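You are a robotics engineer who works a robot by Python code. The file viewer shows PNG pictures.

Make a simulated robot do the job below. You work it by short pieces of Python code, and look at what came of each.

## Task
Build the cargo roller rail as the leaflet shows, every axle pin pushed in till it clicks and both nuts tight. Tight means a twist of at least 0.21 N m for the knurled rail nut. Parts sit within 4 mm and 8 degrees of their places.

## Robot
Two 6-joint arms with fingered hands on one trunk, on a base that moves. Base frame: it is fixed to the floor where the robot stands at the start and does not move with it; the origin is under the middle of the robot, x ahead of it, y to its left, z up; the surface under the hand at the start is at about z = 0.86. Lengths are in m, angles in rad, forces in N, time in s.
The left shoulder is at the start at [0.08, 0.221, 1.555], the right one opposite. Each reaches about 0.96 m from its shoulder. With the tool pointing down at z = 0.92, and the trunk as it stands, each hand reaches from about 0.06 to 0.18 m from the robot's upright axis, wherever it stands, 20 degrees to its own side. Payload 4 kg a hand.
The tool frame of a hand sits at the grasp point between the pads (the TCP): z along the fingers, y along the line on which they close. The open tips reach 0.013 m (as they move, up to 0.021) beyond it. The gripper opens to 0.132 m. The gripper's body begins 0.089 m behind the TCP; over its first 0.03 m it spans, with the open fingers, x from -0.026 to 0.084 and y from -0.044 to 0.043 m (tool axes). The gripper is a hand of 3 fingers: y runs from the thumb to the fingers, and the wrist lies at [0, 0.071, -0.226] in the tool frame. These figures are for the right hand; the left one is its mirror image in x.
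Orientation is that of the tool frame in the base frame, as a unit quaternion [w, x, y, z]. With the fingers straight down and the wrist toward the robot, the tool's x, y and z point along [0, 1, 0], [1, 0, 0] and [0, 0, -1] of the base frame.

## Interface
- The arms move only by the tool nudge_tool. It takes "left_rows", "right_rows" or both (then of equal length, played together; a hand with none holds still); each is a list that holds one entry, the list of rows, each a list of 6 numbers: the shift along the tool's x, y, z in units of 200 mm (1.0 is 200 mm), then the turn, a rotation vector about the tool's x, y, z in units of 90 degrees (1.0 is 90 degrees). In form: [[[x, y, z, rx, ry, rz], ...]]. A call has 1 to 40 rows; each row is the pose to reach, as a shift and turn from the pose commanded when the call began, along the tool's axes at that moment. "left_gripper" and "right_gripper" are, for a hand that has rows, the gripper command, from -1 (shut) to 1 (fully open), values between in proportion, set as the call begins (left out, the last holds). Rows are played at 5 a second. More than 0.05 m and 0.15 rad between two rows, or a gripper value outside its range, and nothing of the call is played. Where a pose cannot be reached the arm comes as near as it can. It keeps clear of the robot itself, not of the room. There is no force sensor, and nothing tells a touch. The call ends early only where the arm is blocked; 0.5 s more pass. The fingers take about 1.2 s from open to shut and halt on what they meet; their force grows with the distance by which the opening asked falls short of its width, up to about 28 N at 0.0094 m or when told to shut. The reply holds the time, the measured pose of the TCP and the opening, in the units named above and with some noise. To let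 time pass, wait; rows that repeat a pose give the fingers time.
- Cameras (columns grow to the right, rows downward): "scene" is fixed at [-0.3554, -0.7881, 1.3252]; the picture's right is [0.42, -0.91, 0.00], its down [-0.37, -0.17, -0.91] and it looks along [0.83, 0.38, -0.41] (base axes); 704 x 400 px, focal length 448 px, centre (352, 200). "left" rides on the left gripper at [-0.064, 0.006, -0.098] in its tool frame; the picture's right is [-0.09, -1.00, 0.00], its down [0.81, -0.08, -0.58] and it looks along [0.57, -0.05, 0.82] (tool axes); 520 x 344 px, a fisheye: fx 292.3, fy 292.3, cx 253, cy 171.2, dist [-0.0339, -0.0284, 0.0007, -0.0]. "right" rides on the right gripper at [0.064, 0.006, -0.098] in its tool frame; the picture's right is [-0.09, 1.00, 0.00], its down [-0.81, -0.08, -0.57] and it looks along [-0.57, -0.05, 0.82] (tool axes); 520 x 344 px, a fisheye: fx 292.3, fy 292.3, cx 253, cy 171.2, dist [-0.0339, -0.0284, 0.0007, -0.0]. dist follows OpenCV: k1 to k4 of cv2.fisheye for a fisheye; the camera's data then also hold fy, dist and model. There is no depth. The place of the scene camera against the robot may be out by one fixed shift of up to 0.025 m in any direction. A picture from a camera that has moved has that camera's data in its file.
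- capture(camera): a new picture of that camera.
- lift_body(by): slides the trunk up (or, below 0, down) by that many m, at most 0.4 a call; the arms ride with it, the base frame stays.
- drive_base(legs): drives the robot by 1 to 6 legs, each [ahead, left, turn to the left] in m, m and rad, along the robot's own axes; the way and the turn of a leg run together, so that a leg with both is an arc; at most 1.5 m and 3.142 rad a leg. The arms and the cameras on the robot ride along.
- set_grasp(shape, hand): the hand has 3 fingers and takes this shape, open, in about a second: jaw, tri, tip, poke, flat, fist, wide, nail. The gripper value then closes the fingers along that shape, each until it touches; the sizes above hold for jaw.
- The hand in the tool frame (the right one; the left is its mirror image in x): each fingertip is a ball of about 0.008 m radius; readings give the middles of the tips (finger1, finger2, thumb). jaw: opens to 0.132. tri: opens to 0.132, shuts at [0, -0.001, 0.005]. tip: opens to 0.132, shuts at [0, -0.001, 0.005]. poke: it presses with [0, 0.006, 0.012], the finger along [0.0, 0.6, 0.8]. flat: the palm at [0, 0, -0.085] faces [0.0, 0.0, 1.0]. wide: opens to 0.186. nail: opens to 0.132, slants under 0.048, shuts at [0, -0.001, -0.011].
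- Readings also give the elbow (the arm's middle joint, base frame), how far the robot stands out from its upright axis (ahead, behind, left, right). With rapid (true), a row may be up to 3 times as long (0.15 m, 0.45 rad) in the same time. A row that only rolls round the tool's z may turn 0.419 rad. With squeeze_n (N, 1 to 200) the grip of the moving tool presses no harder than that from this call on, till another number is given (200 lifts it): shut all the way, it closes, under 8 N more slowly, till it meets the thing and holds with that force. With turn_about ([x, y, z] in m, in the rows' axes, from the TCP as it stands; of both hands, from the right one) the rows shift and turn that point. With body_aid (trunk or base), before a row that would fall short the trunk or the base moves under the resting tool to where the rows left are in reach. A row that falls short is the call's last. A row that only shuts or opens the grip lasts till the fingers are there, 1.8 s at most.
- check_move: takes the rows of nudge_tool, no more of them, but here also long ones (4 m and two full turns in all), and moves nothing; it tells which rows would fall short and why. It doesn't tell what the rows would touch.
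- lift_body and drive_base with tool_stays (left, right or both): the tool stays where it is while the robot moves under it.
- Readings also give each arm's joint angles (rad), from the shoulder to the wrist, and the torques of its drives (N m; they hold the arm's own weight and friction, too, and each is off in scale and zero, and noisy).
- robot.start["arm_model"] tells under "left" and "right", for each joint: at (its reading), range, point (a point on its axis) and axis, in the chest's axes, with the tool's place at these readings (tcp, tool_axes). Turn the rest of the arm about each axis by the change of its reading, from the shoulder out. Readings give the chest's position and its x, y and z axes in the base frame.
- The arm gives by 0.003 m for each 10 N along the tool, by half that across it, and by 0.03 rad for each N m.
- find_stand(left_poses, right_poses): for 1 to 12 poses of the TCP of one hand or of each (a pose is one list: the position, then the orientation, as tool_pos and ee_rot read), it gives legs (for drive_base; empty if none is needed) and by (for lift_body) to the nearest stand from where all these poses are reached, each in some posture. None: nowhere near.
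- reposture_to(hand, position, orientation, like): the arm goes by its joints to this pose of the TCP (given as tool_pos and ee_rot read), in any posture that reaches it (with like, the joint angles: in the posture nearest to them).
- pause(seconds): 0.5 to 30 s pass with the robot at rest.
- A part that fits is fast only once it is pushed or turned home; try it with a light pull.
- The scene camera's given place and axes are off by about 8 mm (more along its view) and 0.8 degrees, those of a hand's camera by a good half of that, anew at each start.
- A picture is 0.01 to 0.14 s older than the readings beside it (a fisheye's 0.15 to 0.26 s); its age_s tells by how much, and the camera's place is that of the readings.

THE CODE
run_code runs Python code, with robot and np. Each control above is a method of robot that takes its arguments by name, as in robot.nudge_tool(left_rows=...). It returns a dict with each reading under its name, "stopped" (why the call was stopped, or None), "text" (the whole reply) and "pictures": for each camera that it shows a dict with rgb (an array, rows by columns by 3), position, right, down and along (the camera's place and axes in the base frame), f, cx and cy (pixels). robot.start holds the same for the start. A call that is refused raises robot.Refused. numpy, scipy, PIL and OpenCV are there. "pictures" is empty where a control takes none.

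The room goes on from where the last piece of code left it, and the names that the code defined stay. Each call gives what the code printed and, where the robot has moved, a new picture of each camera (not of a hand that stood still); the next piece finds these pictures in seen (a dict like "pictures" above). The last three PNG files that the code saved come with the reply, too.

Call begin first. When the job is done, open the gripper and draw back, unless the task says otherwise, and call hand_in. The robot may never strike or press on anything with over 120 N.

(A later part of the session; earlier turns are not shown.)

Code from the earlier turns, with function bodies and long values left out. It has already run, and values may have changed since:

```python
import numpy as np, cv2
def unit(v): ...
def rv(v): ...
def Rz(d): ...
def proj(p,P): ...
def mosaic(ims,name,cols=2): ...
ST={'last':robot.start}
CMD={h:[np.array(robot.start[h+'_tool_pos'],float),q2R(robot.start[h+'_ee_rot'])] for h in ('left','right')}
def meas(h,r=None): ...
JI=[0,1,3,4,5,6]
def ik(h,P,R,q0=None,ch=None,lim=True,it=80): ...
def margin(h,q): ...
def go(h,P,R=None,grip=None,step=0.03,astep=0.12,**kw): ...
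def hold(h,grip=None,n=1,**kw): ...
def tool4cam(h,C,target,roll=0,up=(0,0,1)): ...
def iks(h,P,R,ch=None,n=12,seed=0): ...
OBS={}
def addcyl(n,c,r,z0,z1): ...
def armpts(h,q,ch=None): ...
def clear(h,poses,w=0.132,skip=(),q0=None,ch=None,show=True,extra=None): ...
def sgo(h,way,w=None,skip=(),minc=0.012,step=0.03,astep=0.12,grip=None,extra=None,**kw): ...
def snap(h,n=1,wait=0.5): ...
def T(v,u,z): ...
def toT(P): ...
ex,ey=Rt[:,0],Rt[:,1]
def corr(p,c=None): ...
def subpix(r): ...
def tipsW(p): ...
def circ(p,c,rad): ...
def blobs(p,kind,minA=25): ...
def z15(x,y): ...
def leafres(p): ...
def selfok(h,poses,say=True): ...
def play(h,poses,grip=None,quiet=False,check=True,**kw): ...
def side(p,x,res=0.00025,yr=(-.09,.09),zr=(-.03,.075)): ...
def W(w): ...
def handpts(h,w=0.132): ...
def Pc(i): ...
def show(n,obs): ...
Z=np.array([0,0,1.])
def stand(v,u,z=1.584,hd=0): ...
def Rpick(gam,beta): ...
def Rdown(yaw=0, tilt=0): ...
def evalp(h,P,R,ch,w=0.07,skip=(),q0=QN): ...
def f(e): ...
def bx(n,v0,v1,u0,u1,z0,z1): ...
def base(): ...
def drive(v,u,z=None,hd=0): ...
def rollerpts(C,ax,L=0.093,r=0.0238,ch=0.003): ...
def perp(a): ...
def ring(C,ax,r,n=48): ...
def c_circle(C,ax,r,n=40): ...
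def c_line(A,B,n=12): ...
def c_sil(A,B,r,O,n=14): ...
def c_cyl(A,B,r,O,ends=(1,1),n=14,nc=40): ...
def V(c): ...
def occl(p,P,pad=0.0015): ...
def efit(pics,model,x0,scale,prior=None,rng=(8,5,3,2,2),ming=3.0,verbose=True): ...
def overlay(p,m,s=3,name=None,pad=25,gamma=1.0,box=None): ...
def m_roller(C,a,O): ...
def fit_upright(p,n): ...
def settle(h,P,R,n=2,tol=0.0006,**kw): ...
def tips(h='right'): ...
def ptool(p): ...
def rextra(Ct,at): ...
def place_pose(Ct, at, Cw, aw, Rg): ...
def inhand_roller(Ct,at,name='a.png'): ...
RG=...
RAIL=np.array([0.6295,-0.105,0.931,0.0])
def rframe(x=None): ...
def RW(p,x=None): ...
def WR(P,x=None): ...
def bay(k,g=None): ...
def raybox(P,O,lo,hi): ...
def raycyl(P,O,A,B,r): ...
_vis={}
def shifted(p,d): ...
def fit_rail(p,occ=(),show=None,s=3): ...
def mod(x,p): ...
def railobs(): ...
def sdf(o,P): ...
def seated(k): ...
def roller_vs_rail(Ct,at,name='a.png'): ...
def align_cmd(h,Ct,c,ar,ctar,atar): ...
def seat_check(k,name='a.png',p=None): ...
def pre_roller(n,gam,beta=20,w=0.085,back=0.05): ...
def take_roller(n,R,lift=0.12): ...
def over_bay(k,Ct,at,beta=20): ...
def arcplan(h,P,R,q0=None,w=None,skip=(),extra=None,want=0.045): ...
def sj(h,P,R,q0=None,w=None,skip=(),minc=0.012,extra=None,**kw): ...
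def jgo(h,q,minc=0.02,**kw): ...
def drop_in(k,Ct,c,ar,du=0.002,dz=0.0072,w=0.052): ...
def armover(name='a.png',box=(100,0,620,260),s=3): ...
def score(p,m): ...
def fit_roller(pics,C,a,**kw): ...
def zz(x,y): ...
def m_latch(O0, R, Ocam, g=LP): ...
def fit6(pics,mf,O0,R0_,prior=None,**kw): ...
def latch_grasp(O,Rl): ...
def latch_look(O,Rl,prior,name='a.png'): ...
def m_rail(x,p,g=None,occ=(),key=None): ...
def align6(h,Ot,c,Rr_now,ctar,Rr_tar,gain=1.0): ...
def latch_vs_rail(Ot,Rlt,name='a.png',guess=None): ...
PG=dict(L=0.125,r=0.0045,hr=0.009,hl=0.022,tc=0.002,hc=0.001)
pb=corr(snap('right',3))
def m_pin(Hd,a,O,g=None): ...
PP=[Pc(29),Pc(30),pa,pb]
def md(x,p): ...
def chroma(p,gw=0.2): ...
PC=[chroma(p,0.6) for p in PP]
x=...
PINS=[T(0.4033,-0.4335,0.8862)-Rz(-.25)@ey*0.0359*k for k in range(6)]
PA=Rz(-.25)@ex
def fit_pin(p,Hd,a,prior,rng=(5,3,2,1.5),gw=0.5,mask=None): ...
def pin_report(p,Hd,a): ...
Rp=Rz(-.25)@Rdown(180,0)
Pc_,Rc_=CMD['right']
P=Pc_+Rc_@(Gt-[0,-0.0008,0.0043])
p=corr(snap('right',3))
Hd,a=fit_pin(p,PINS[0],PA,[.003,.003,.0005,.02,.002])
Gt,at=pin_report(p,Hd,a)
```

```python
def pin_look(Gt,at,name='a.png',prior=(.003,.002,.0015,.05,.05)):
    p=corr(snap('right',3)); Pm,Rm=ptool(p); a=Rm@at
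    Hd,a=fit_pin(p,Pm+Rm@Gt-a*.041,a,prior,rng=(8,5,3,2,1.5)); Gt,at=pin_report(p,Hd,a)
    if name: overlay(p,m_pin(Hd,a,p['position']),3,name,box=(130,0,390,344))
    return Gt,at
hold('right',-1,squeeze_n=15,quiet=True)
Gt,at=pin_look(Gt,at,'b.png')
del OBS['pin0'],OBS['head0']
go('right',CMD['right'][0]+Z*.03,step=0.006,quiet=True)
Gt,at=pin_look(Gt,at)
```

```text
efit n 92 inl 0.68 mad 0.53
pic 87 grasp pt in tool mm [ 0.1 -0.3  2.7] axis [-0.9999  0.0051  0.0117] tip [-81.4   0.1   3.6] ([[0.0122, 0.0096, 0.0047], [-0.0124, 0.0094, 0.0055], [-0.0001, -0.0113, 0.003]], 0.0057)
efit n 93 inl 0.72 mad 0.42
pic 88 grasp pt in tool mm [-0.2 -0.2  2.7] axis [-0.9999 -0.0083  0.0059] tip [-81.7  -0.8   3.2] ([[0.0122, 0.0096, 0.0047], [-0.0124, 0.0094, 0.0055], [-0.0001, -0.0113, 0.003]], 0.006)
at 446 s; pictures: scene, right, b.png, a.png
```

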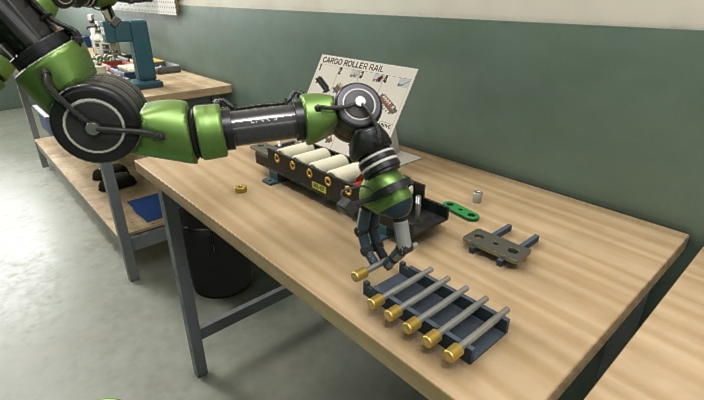

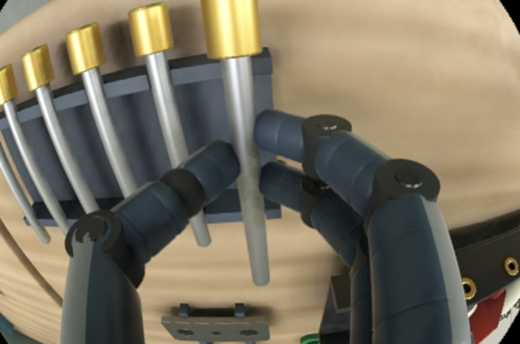

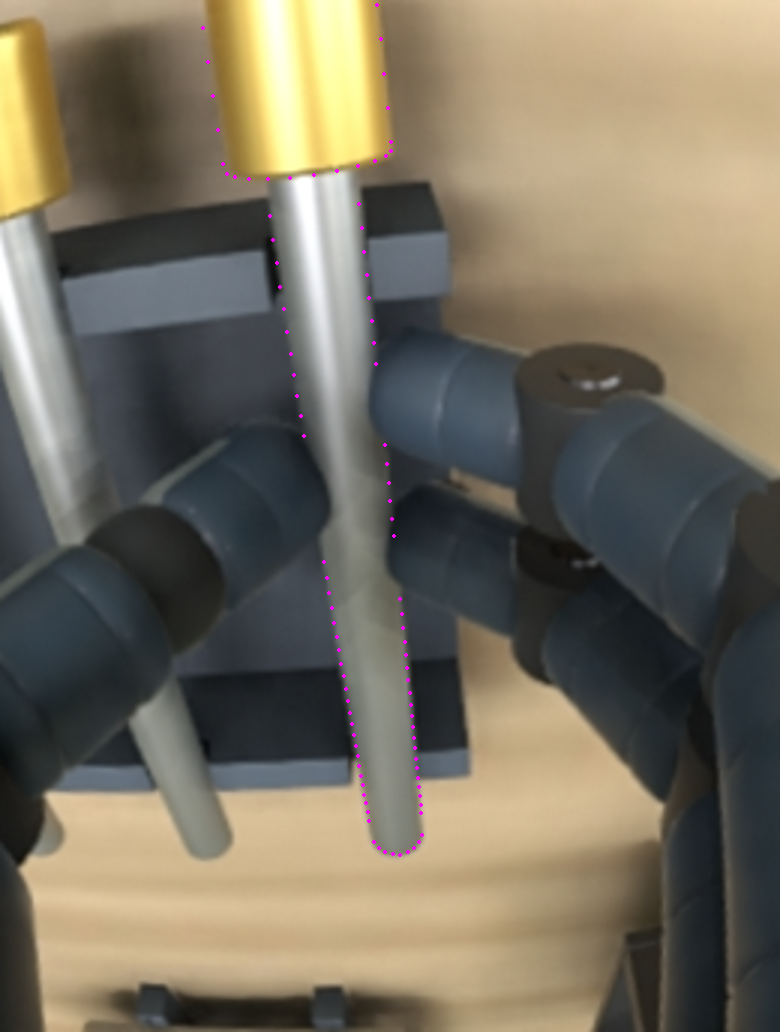

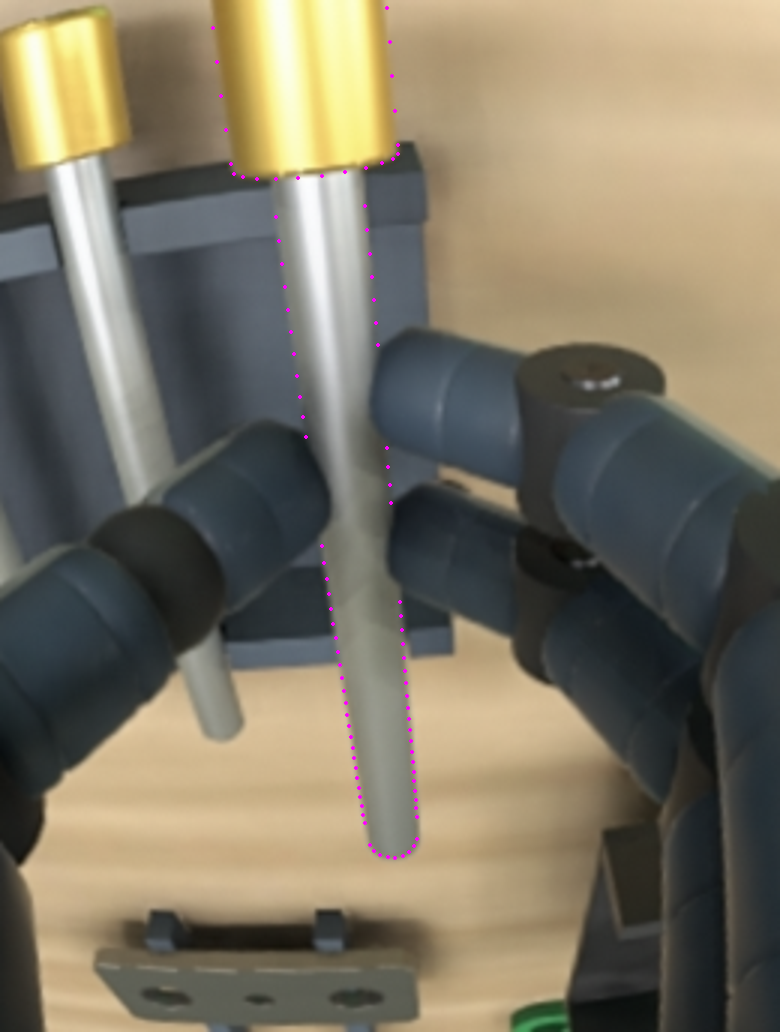

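```python
addcyl('nut1',T(0.4776,0.0944,0),0.015,0.86,0.875); addcyl('nut2',T(0.6439,0.4478,0),0.015,0.86,0.875)
Gt=np.array([Gt[0],Gt[1],0.0038]); at=unit([at[0],at[1],0])
VF=-RG['wo']-RG['bp']   # face of the bushes, rail frame
def pin_pose(k,gap,Gt,at,dz=0.0):
    ar=rframe()[1][:,0]; return place_pose(Gt+at*(PG['L']-.041),at,RW([VF-gap,bay(k),dz]),ar,Rdown(180,0))
pext=lambda Gt,at:np.array([list(Gt+at*s)+[.005 if s>-.04 else .01] for s in (-.055,-.03,.02,.04,.06,.077)])
sgo('right',[(CMD['right'][0]+Z*.03,None)],extra=pext(Gt,at),quiet=True)
drive(-0.08,0.17,1.5)
P,R=pin_pose(0,0.025,Gt,at)
sgo('right',[(P+Z*.015,R),(P,R)],extra=pext(Gt,at),minc=0.01)
QN_=np.array([0.2,0.1,0,1.5,0.6,-1.3,1.3])
for C in (RW([-.17,bay(0)+.21,.07]),RW([-.2,bay(0)+.19,.08])):
  for roll in (-30,0,30):
    Pl,Rl=tool4cam('left',C,RW([-.10,bay(0),0]),roll,up=Z)
    s=iks('left',Pl,Rl,n=8); print(roll,toT(Pl),[(np.round(q[JI],2).tolist(),clear('left',[(Pl,Rl)],q0=q,show=False)[0]) for q in s])
```

```text
clear right [('rackF', (0.05, 0, 0)), ('pin1', (0.052, 0, 18)), ('rackB', (0.053, 0, 39)), ('head1', (0.053, 0, 35))] n 1 ikerr 0.0000 margin 0.62 q [ 0.47  0.39  1.31 -0.62 -1.38 -2.02]
base [-0.078  0.167 -0.322  1.499] R [ 0.462  -0.3625  0.951 ] L [0.4857 0.5016 1.3232]
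clear right [('fw', (0.026, 15, 40)), ('fwl', (0.028, 15, 40)), ('R5', (0.037, 2, 40)), ('R3', (0.037, 7, 40))] n 16 ikerr 0.0000 margin 0.06 q [-0.39  0.34  1.35 -0.68 -1.91 -1.35]
right t454 P [ 0.4508 -0.1286  0.9351] err mm [-1.2 -1.9 -1.2] deg [ 0.  -0.  -0.2] w 0.006 q [-0.4   0.32  1.38 -0.69 -1.92 -1.35]
-30 [0.4981 0.1701 0.9721] []
0 [0.4955 0.1692 0.9723] []
30 [0.4931 0.1688 0.9711] []
-30 [0.484  0.159  0.9765] [([-0.07, 0.25, 0.68, 1.98, -1.68, -0.46], -0.002), ([-0.07, 0.25, 0.68, -1.16, 1.69, 2.68], -0.002)]
0 [0.4816 0.1577 0.9767] []
30 [0.4792 0.157  0.9755] []
at 454 s; pictures: scene, right, left
```

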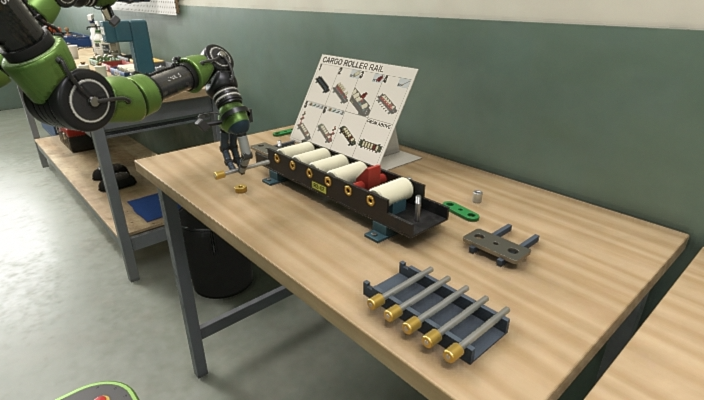

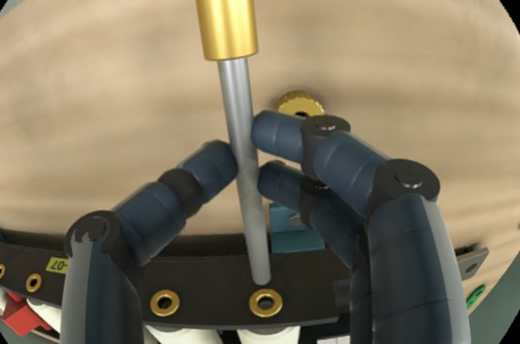

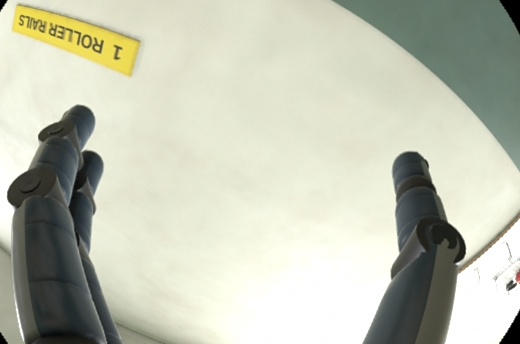

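```python
def other_as_obs(h,on=True):
    for n in [n for n in OBS if n.startswith('oh')]: del OBS[n]
    if on:
        P,R=meas(h); H=handpts(h,tips(h)[1]); A=np.r_[np.c_[H[::2,:3]@R.T+P,H[::2,3]],armpts(h,np.array(ST['last'][h+'_joint angles']))]
        for i,a in enumerate(A): addcyl('oh%d'%i,a[:3],a[3],a[2]-a[3],a[2]+a[3])
other_as_obs('right')
found=[]
for dv,du,dz in ((-.26,.20,.07),(-.24,.23,.09),(-.30,.17,.07),(-.22,.27,.11)):
  for roll in (-60,-30,0,30,60):
    Pl,Rl=tool4cam('left',RW([dv,bay(0)+du,dz]),RW([-.10,bay(0),-.0]),roll,up=Z)
    q,e=ik('left',Pl,Rl,QN_)
    if e<1e-3:
        c=clear('left',[(Pl,Rl)],q0=q,show=False)[0]; print((dv,du,dz),roll,np.round(q[JI],2),round(margin('left',q),2),c); found.append((c,Pl,Rl,q))
```

```text
(-0.26, 0.2, 0.07) -60 [-0.32 -0.1   1.1   2.67 -1.26 -0.36] 0.2 0.028
(-0.26, 0.2, 0.07) -30 [-0.12  0.06  0.86  2.18 -1.59 -0.59] 0.42 0.003
(-0.26, 0.2, 0.07) 0 [ 0.01  0.19  0.75  1.72 -1.72 -0.91] 0.28 -0.004
(-0.26, 0.2, 0.07) 30 [ 0.06  0.23  0.87  1.32 -1.71 -1.15] 0.29 0.035
(-0.26, 0.2, 0.07) 60 [ 0.05  0.2   1.12  0.98 -1.66 -1.33] 0.35 0.039
(-0.24, 0.23, 0.09) -60 [-0.13 -0.12  1.22  2.38 -1.3  -0.05] 0.48 0.029
(-0.24, 0.23, 0.09) -30 [ 0.02  0.07  0.95  2.   -1.69 -0.38] 0.32 0.007
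(-0.24, 0.23, 0.09) 0 [ 0.09  0.24  0.78  1.58 -1.87 -0.79] 0.14 0.022
(-0.24, 0.23, 0.09) 30 [ 0.11  0.32  0.83  1.21 -1.87 -1.13] 0.14 0.055
(-0.24, 0.23, 0.09) 60 [ 0.08  0.3   1.06  0.89 -1.81 -1.37] 0.19 0.049
(-0.3, 0.17, 0.07) -30 [-0.32 -0.07  1.    2.43 -1.35 -0.78] 0.43 0.008
(-0.3, 0.17, 0.07) 0 [-0.11 -0.01  1.    1.89 -1.47 -0.92] 0.54 0.018
(-0.3, 0.17, 0.07) 30 [-0.01  0.01  1.15  1.44 -1.5  -1.06] 0.51 0.035
(-0.3, 0.17, 0.07) 60 [ 0.    0.    1.37  1.04 -1.48 -1.17] 0.53 0.034
(-0.22, 0.27, 0.11) -60 [ 0.07 -0.09  1.27  2.17 -1.45  0.21] 0.55 0.047
(-0.22, 0.27, 0.11) -30 [ 0.15  0.12  0.96  1.87 -1.86 -0.22] 0.15 0.028
(-0.22, 0.27, 0.11) 60 [ 0.13  0.42  0.95  0.79 -1.95 -1.47] 0.05 0.055
at 454 s; pictures: none, as the robot has not moved
```

```python
Pl,Rl=tool4cam('left',RW([-.27,bay(0)+.21,.075]),RW([-.10,bay(0),-.0]),40,up=Z)
sj('left',Pl+Z*.06+ey*.06,Rl,q0=QN_,minc=0.025,quiet=True); sgo('left',[(Pl,Rl)],minc=0.02)
other_as_obs('right',False)
pl=corr(snap('left',3)); pr=corr(snap('right',3,0))
def pin_vs_rail(p,Hd,a,prior,name=None,s=2.5,box=(0,0,520,344)):
    Hd,a=fit_pin(p,Hd,a,prior,rng=(6,4,3,2,1.5)); occ=[(Hd,Hd+a*.124,.006),(Hd-a*.023,Hd,.01)]; x=fit_rail(p,occ)
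    g=WR(Hd+a*.041,x); t=WR(Hd+a*PG['L'],x); k=int(round(2.5-g[1]/RG['pitch']))
    print('pic',p['id'],p['cam'],'bay',k,'grasp pt',np.round(1000*(g-[VF,bay(k),0]),1),'tip',np.round(1000*(t-[VF,bay(k),0]),1),'axis',unit(t-g))
    I=overlay(p,m_pin(Hd,a,p['position'])+m_rail(x,p,occ=occ),s,name,gamma=.8,box=box)
    return Hd,a,g,unit(t-g),x
Pm,Rm=ptool(pr); a=Rm@at; Hd=Pm+Rm@Gt-a*.041
Hd1,a1,g1,ar1,x1=pin_vs_rail(pr,Hd,a,(.003,.002,.0002,.05,.01),'a.png'); pin_report(pr,Hd1,a1)
Hd2,a2,g2,ar2,x2=pin_vs_rail(pl,Hd1,a1,(.001,.001,.004,.002,.05),'b.png',3)
```

```text
clear left [('oh18', (0.078, 17, 9)), ('table', (0.081, 13, 18)), ('oh19', (0.1, 18, 9)), ('oh3', (0.111, 17, 18))] n 19 ikerr 0.0000 margin 0.08 q [ 0.23  0.14  1.27  1.2  -1.93 -1.05]
clear left [('table', (0.051, 2, 34)), ('oh15', (0.065, 2, 9)), ('oh18', (0.065, 1, 9)), ('oh3', (0.074, 2, 18))] n 3 ikerr 0.0000 margin 0.15 q [ 0.08  0.18  1.03  1.2  -1.73 -1.19]
left t461 P [ 0.4676 -0.003   0.9801] err mm [ 0.  -0.2  0.6] deg [ 0.2 -0.2 -0.1] w 0.132 q [ 0.09  0.17  1.05  1.2  -1.73 -1.18]
efit n 91 inl 0.73 mad 0.48
efit n 121 inl 0.97 mad 0.20
rail seen - model (mm,mm,mm,mrad) [-0.4 -2.2 -0.4 -0.1]
pic 90 right bay 0 grasp pt [-106.2   -2.    -0.4] tip [-24.7  -1.    1.3] axis [0.9997 0.0118 0.0201]
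pic 90 grasp pt in tool mm [-1.  -0.6  3.8] axis [-0.9998  0.0061 -0.0197] tip [-82.5  -0.1   2.2] ([[0.0112, 0.0077, 0.0035], [-0.0121, 0.0093, 0.0058], [-0.0002, -0.0122, 0.004]], 0.0064)
efit n 85 inl 0.86 mad 0.26
efit n 157 inl 0.80 mad 0.25
rail seen - model (mm,mm,mm,mrad) [-0.8  1.1 -0.8 -2.7]
pic 89 left bay 0 grasp pt [-107.     0.6   -0.8] tip [-25.5   1.8  -1.4] axis [ 0.9999  0.0145 -0.0069]
at 462 s; pictures: scene, left, a.png, b.png
```

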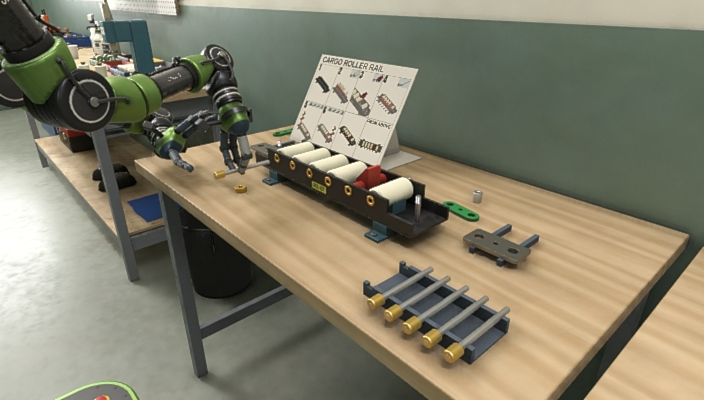

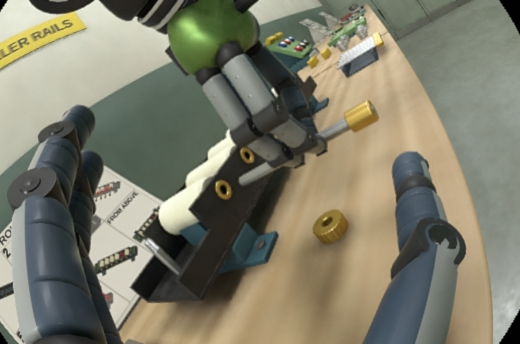

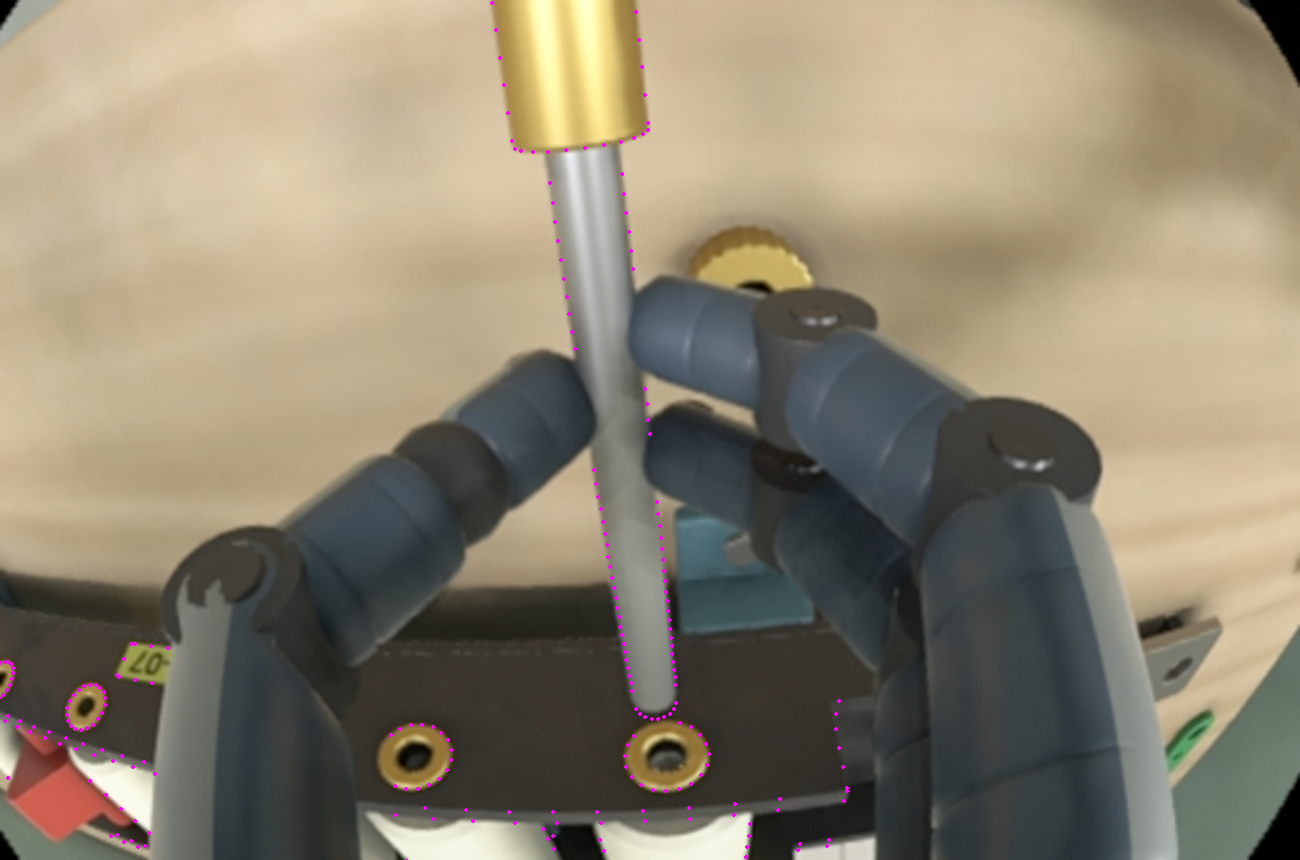

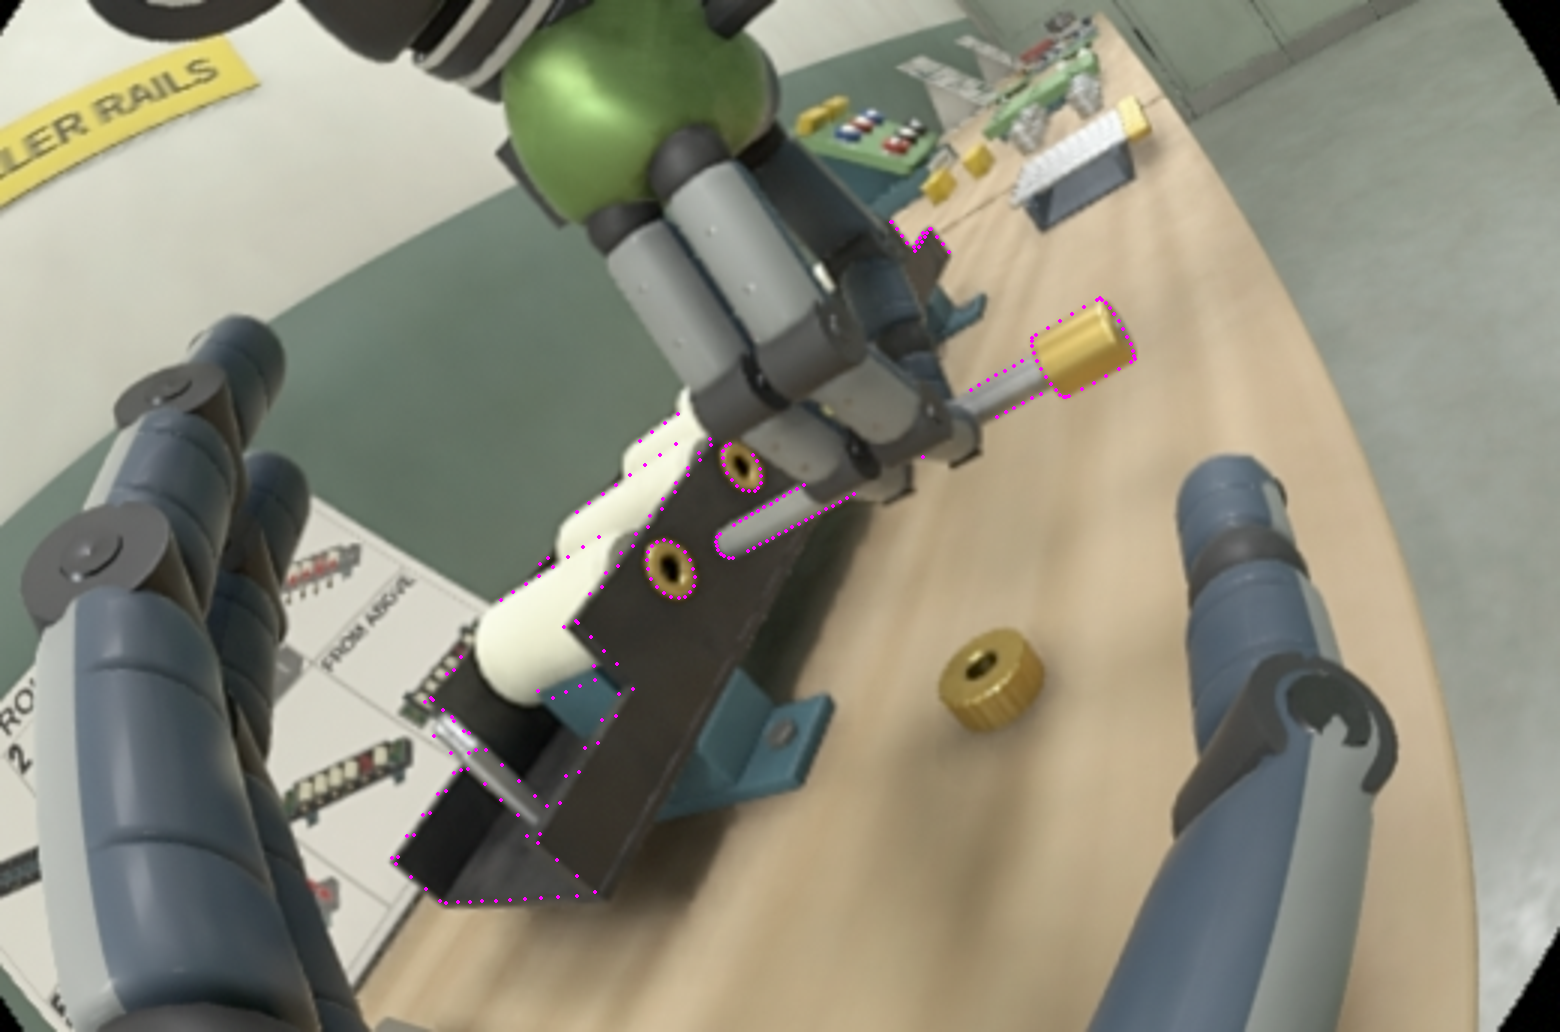

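```python
lib18=r'''
def torail(p,x):
    O,R=rframe(x); O0,R0_=rframe(); M=R0_@R.T; q=dict(p); q['position']=O0+M@(p['position']-O)
    for k in ('right','down','along'): q[k]=M@p[k]
    return q
def stereo_pin(k,g0,ar0,name='a.png',held=True,verbose=True):
    """g0: grasp point guess, ar0 axis guess, rail frame"""
    pl=corr(snap('left',3)); pr=corr(snap('right',3,0)); Rr=rframe()[1]
    Hd=RW(g0-ar0*.041); a=Rr@ar0; occ=[(Hd,Hd+a*.124,.007),(Hd-a*.023,Hd,.011)]; ps=[]
    for p in (pl,pr):
        _vis.clear(); x=efit([p],lambda x,p:m_rail(x,p,occ=occ),RAIL,[.001,.001,.001,.003],prior=[.002,.002,.002,.002],rng=(5,3,2,1.5),verbose=False); ps.append(torail(p,x))
    def g(x): return g0+x[:3],unit(ar0+[0,x[3],x[4]])
    def md(x,p):
        gg,aa=g(x); m=m_pin(RW(gg-aa*.041),Rr@aa,p['position']); O=WR(p['position']); out=[]
        for i,(P,Tt,v) in enumerate(m):
            Q=WR(P); v=v&(Q[:,0]<VF-0.002)&~raybox(Q,O,[-RG['wo'],-.215,-.04],[-.05,.215,RG['top']])
            if i==len(m)-1 and p['cam']=='right': v=v&False
            out.append((P,Tt,v))
        return out
    x=efit([chroma(p,.5) for p in ps],md,np.zeros(5),[.001]*3+[.01]*2,prior=[.005]*3+[.06]*2,rng=(7,5,3,2,1.5),verbose=verbose)
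    gg,aa=g(x); t=gg+aa*(PG['L']-.041); Pm,Rm=ptool(ps[1])
    Gt=Rm.T@(RW(gg)-Pm)
    print('pics',pl['id'],'grasp pt',np.round(1000*(gg-[VF,bay(k),0]),1),'tip',np.round(1000*(t-[VF,bay(k),0]),1),'axis',aa,'| in tool',np.round(1000*Gt,1),Rm.T@Rr@aa,tips()[1])
    if name:
        ims=[]
        for p in ps:
            c=proj(p,RW((gg+[VF,bay(k),0])/2))[0]; c=np.clip(c,[130,130],[390,214])
            ims.append(overlay(p,md(x,p)+m_rail(RAIL,p,occ=occ),3,None,gamma=.8,box=(c[0]-130,c[1]-130,c[0]+130,c[1]+130)))
        mosaic(ims,name,2)
    return gg,aa,Gt
'''
open('lib18.py','w').write(lib18); exec(lib18)
gg,aa,Gt=stereo_pin(0,g2,ar2,None)
def pin_align(k,gg,aa,Gt,gap,dz=-0.0003,gain=0.8):
    gt=np.array([VF-gap-(PG['L']-.041),bay(k),dz]); ar=unit(aa*gain+(1-gain)*np.array([1,0,0]))
    P,R=align_cmd('right',Gt,gg,ar,gt,[1,0,0]); go('right',P,R,step=0.008,astep=0.03,quiet=True); return gt
gt=pin_align(0,gg,aa,Gt,0.008)
gg,aa,Gt=stereo_pin(0,gt,np.array([1.,0,0]))
```

```text
efit n 162 inl 0.70 mad 0.36
pics 91 grasp pt [-106.    -2.1   -2.1] tip [-24.5  -1.1  -2.5] axis [ 0.9999  0.0122 -0.0052] | in tool [-1.5  1.5  5.1] [-1.      0.0067  0.0055] 0.0064
efit n 134 inl 0.75 mad 0.33
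pics 93 grasp pt [-90.3  -0.4  -0.8] tip [-8.8  0.2 -1.4] axis [ 0.9999  0.007  -0.0078] | in tool [-0.  -0.4  5.2] [-0.9999  0.0114  0.0068] 0.0064
at 464 s; pictures: scene, right, a.png
```

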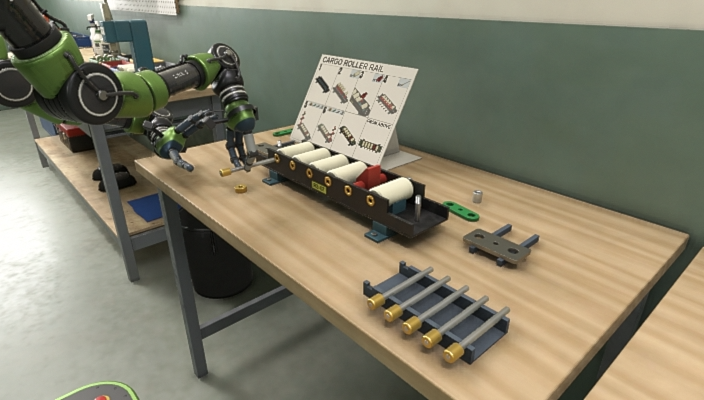

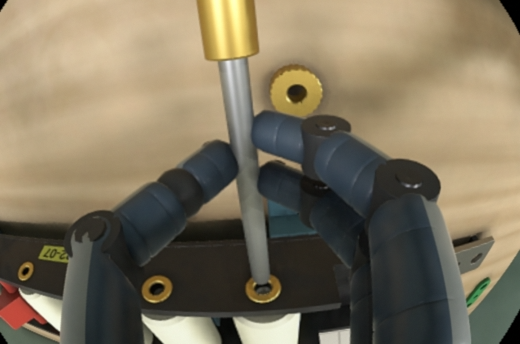

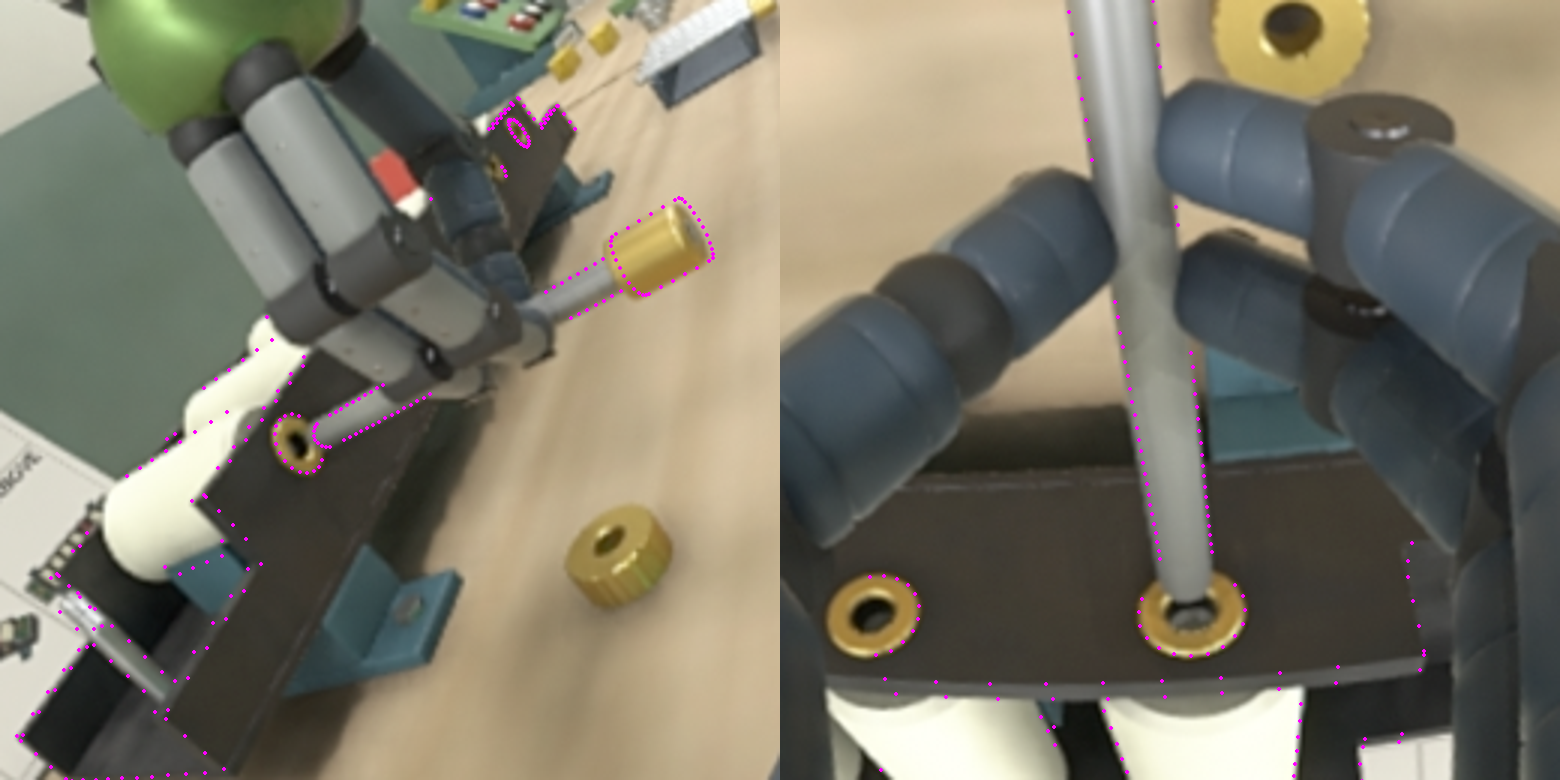

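```python
def tq(h='right'): return np.array(ST['last'][h+'_joint torques'])[JI]
gt=pin_align(0,gg,aa,Gt,0.005,dz=-0.0002)
AX=rframe()[1][:,0]
go('right',CMD['right'][0]+AX*0.023,step=0.003); print(tq())
gg,aa,Gt=stereo_pin(0,gt+[.023,0,0],np.array([1.,0,0]))
```

```text
right t466 P [ 0.4909 -0.1437  0.9387] err mm [-1.6 -1.6 -0. ] deg [-0.1  0.1  0.2] w 0.0065 q [-0.37  0.44  1.21 -0.68 -1.86 -1.32]
[ 0.25 18.13  6.68 -0.34 -0.05  0.27]
efit n 113 inl 0.73 mad 0.37
pics 95 grasp pt [-62.9  -0.1  -0. ] tip [18.6  0.  -0.9] axis [ 0.9999  0.0014 -0.01  ] | in tool [-1.  -0.4  5.4] [-0.9998  0.0035  0.0205] 0.0065
at 467 s; pictures: scene, right, a.png
```

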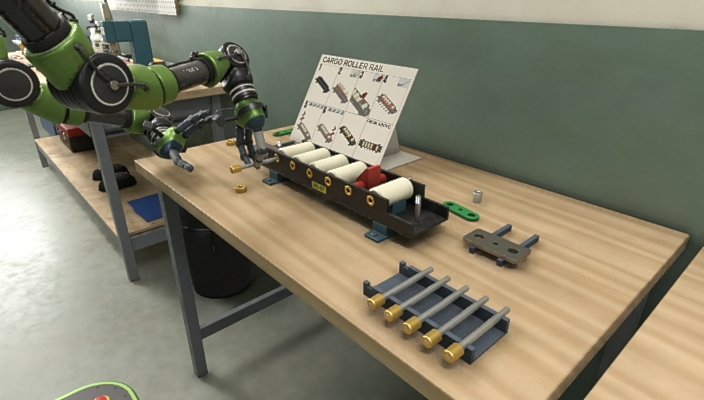

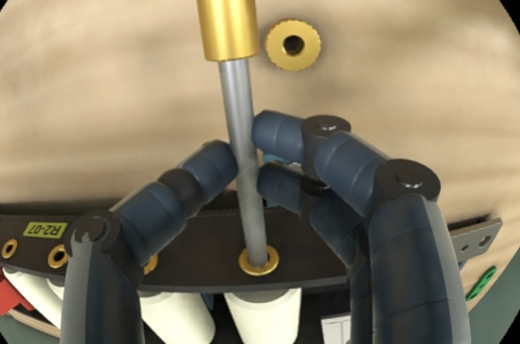

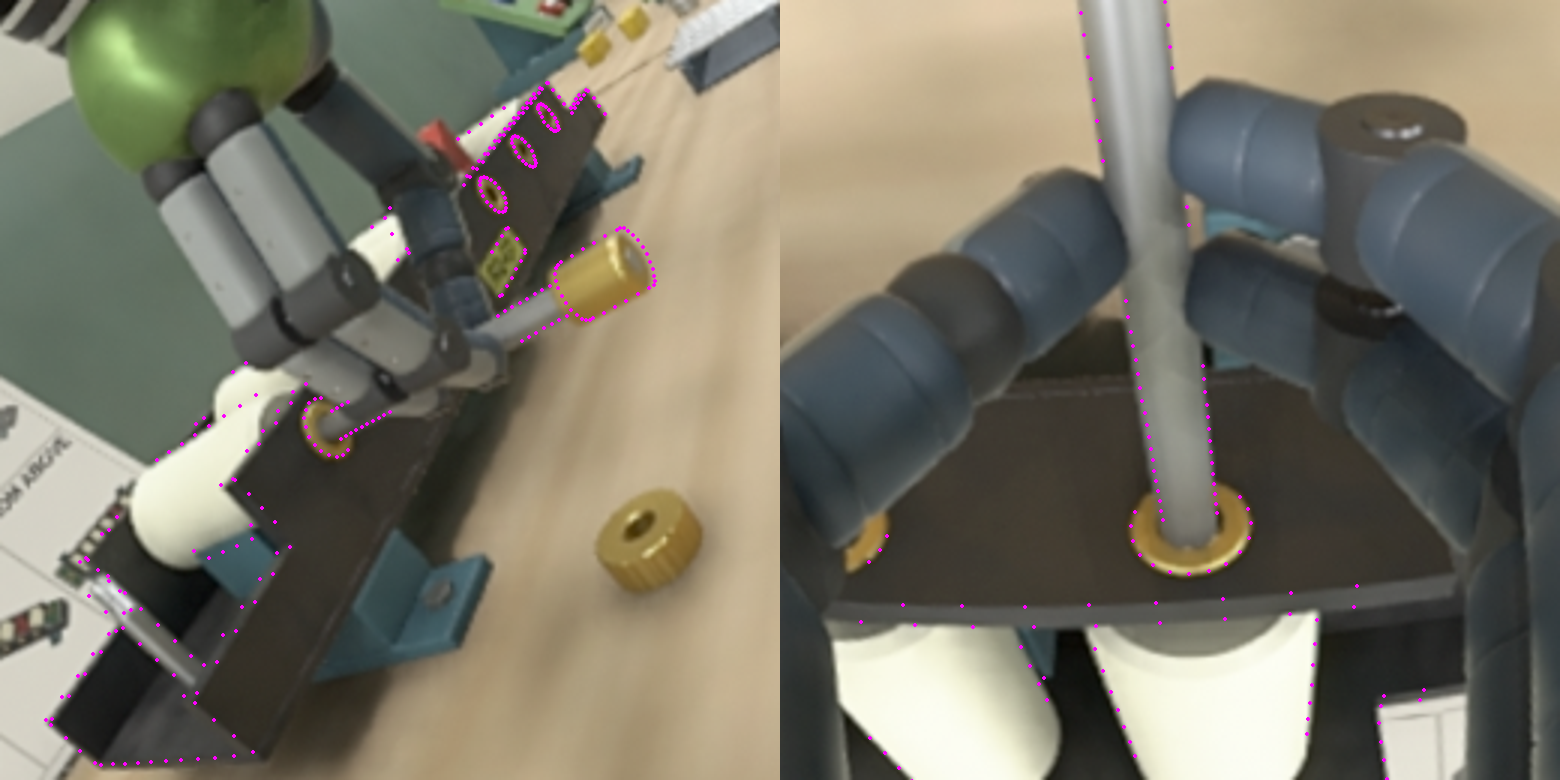

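```python
go('right',CMD['right'][0]+AX*0.0365-Z*.0003,step=0.004); print(tq())
gg,aa,Gt=stereo_pin(0,gg+[.0365,0,0],np.array([1.,0,0]),'b.png')
hold('right',W(0.016),n=2,quiet=True)
gg,aa,Gt=stereo_pin(0,gg,np.array([1.,0,0]))
```

```text
right t470 P [ 0.5225 -0.1573  0.9369] err mm [-3.3 -0.4 -1.5] deg [-0.1  0.3  0.4] w 0.0065 q [-0.35  0.55  1.02 -0.67 -1.79 -1.3 ]
[ 1.67 21.28  8.6  -0.89  0.87  0.65]
efit n 91 inl 0.71 mad 0.40
pics 97 grasp pt [-28.4  -0.8  -1. ] tip [53.1 -0.2 -0.5] axis [1.     0.0073 0.0062] | in tool [-1.4 -0.4  5.6] [-1.      0.0088 -0.0011] 0.0065
efit n 111 inl 0.74 mad 0.34
pics 99 grasp pt [-28.5  -0.1  -1.3] tip [53.   0.5 -0.6] axis [0.9999 0.0082 0.0097] | in tool [ 1.4 -0.4  5.6] [-0.9999  0.0107  0.0003] 0.0158
at 472 s; pictures: scene, right, b.png, a.png
```

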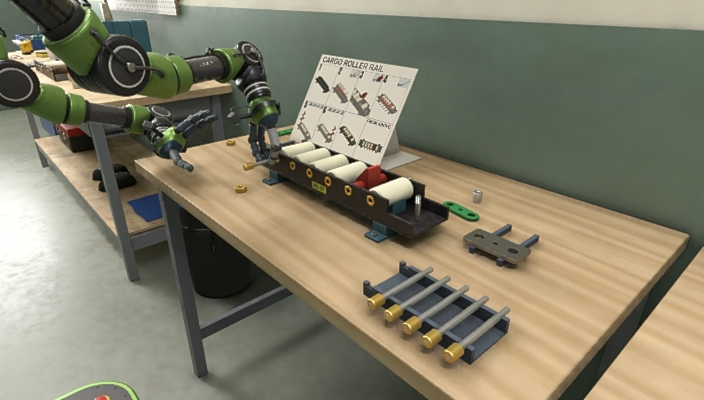

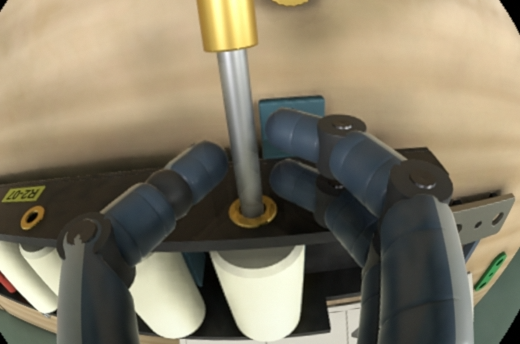

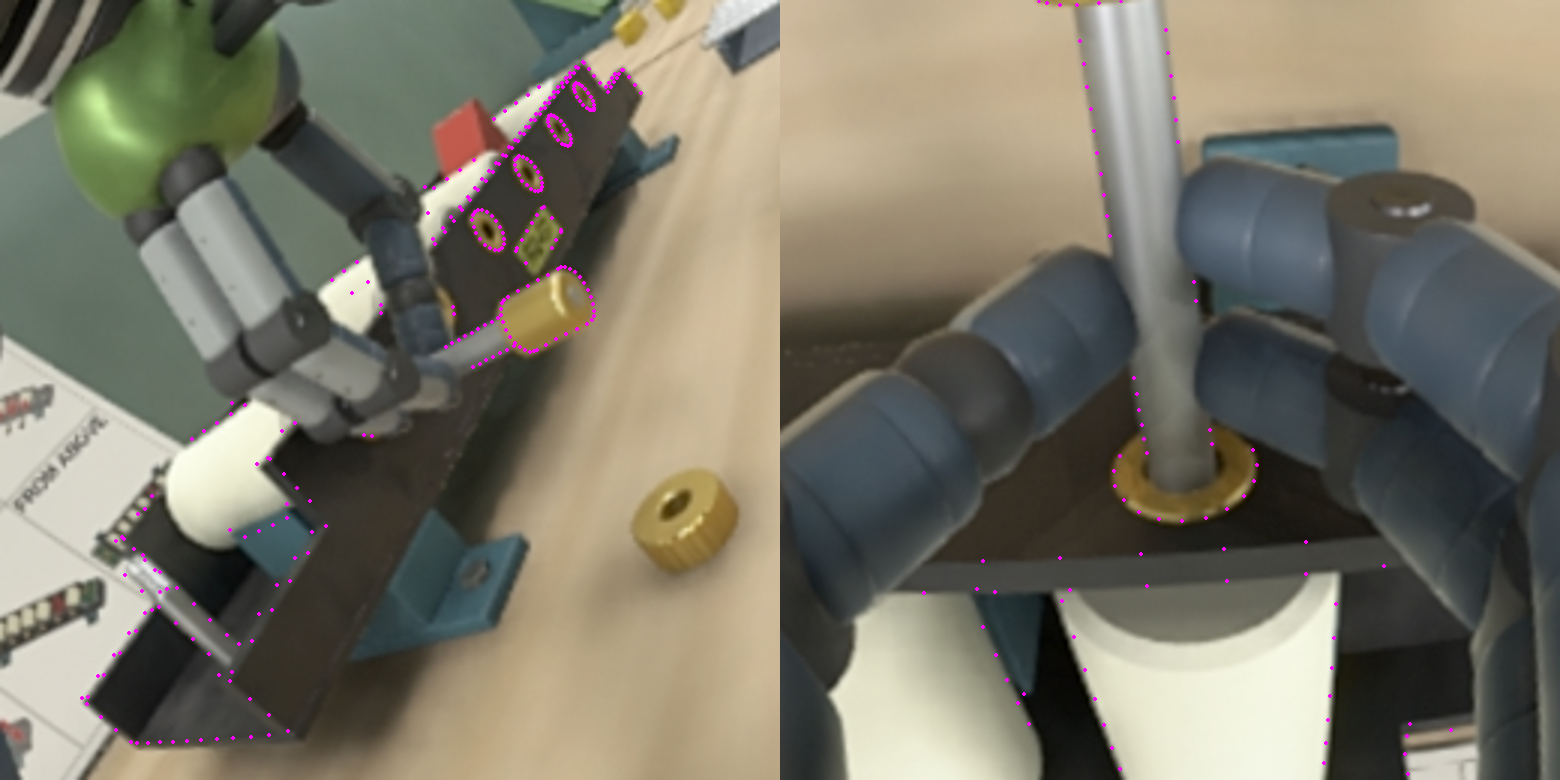

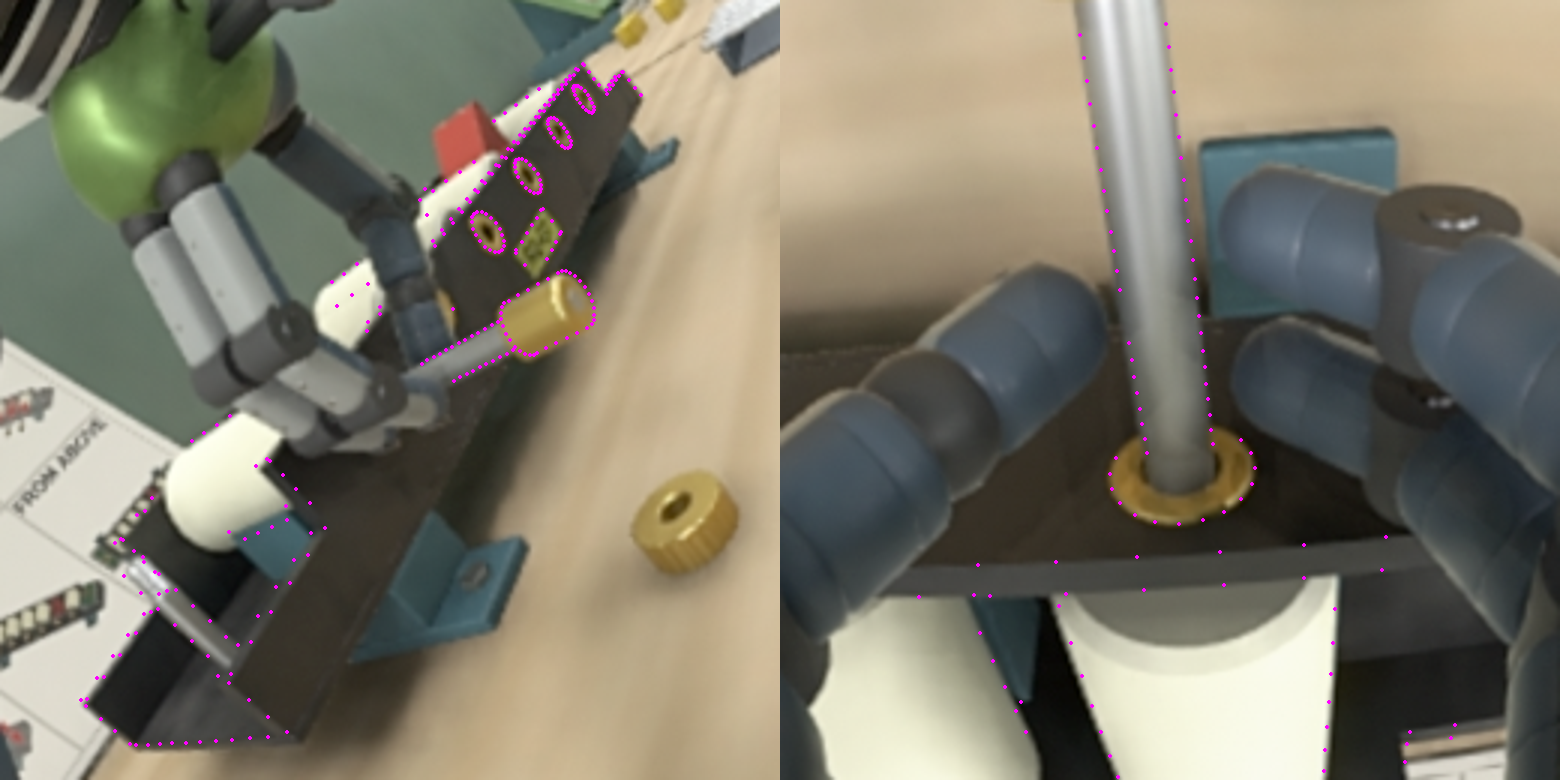

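```python
def pinobs(k,depth):
    H=RW([VF+depth-PG['L'],bay(k),0]); OBS['P%d'%k]=('h',H,H+AX*.124,.005); OBS['H%d'%k]=('h',H-AX*.0225,H,.009)
def Rpush(): return rv([0,0,RAIL[3]])@Rdown(180,-20)
def push_pose(k,vend,dz=0.0):
    R=Rpush(); f2=np.array([-0.012,0.0,0.004]); return RW([vend-0.008,bay(k),dz])-R@f2,R
def to_push(k,depth):
    pinobs(k,depth); vend=VF+depth-PG['L']-PG['hl']
    go('right',CMD['right'][0]-AX*.004+Z*.028,step=0.008,quiet=True)
    P,R=push_pose(k,vend-0.008)
    sgo('right',[(P+Z*.028,R)],minc=0.005,w=0.016,quiet=True)
    hold('right',W(0.0),squeeze_n=15,quiet=True); print(tips())
    sgo('right',[(P,R)],minc=0.002,w=0.0,step=0.01,quiet=True)
    return vend
vend=to_push(0,0.053)
gg,aa,_=stereo_pin(0,gg,np.array([1.,0,0])); print(tq())
```

```text
clear right [('H0', (0.012, 1, 18)), ('P0', (0.017, 0, 18)), ('fw', (0.043, 0, 9)), ('R0', (0.053, 0, 9))] n 3 ikerr 0.0000 margin 0.15 q [-0.48  0.11  1.69 -0.79 -1.8  -1.15]
([[0.0124, 0.0007, 0.004], [-0.0122, 0.0006, 0.0044], [0.0005, -0.0038, 0.0023]], 0.0)
clear right [('H0', (0.008, 2, 9)), ('P0', (0.03, 2, 9)), ('nut1', (0.047, 2, 0)), ('table', (0.055, 2, 0))] n 3 ikerr 0.0000 margin 0.23 q [-0.47  0.11  1.62 -0.78 -1.74 -1.1 ]
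efit n 130 inl 0.60 mad 0.48
pics 101 grasp pt [-27.2  -0.1  -0.3] tip [54.3  1.7  1.4] axis [0.9996 0.0219 0.0203] | in tool [-87.6   2.2  31.3] [-0.9465  0.0264  0.3217] 0.0
[ 0.   10.74  6.94 -0.37  0.    0.28]
at 477 s; pictures: scene, right, a.png
```

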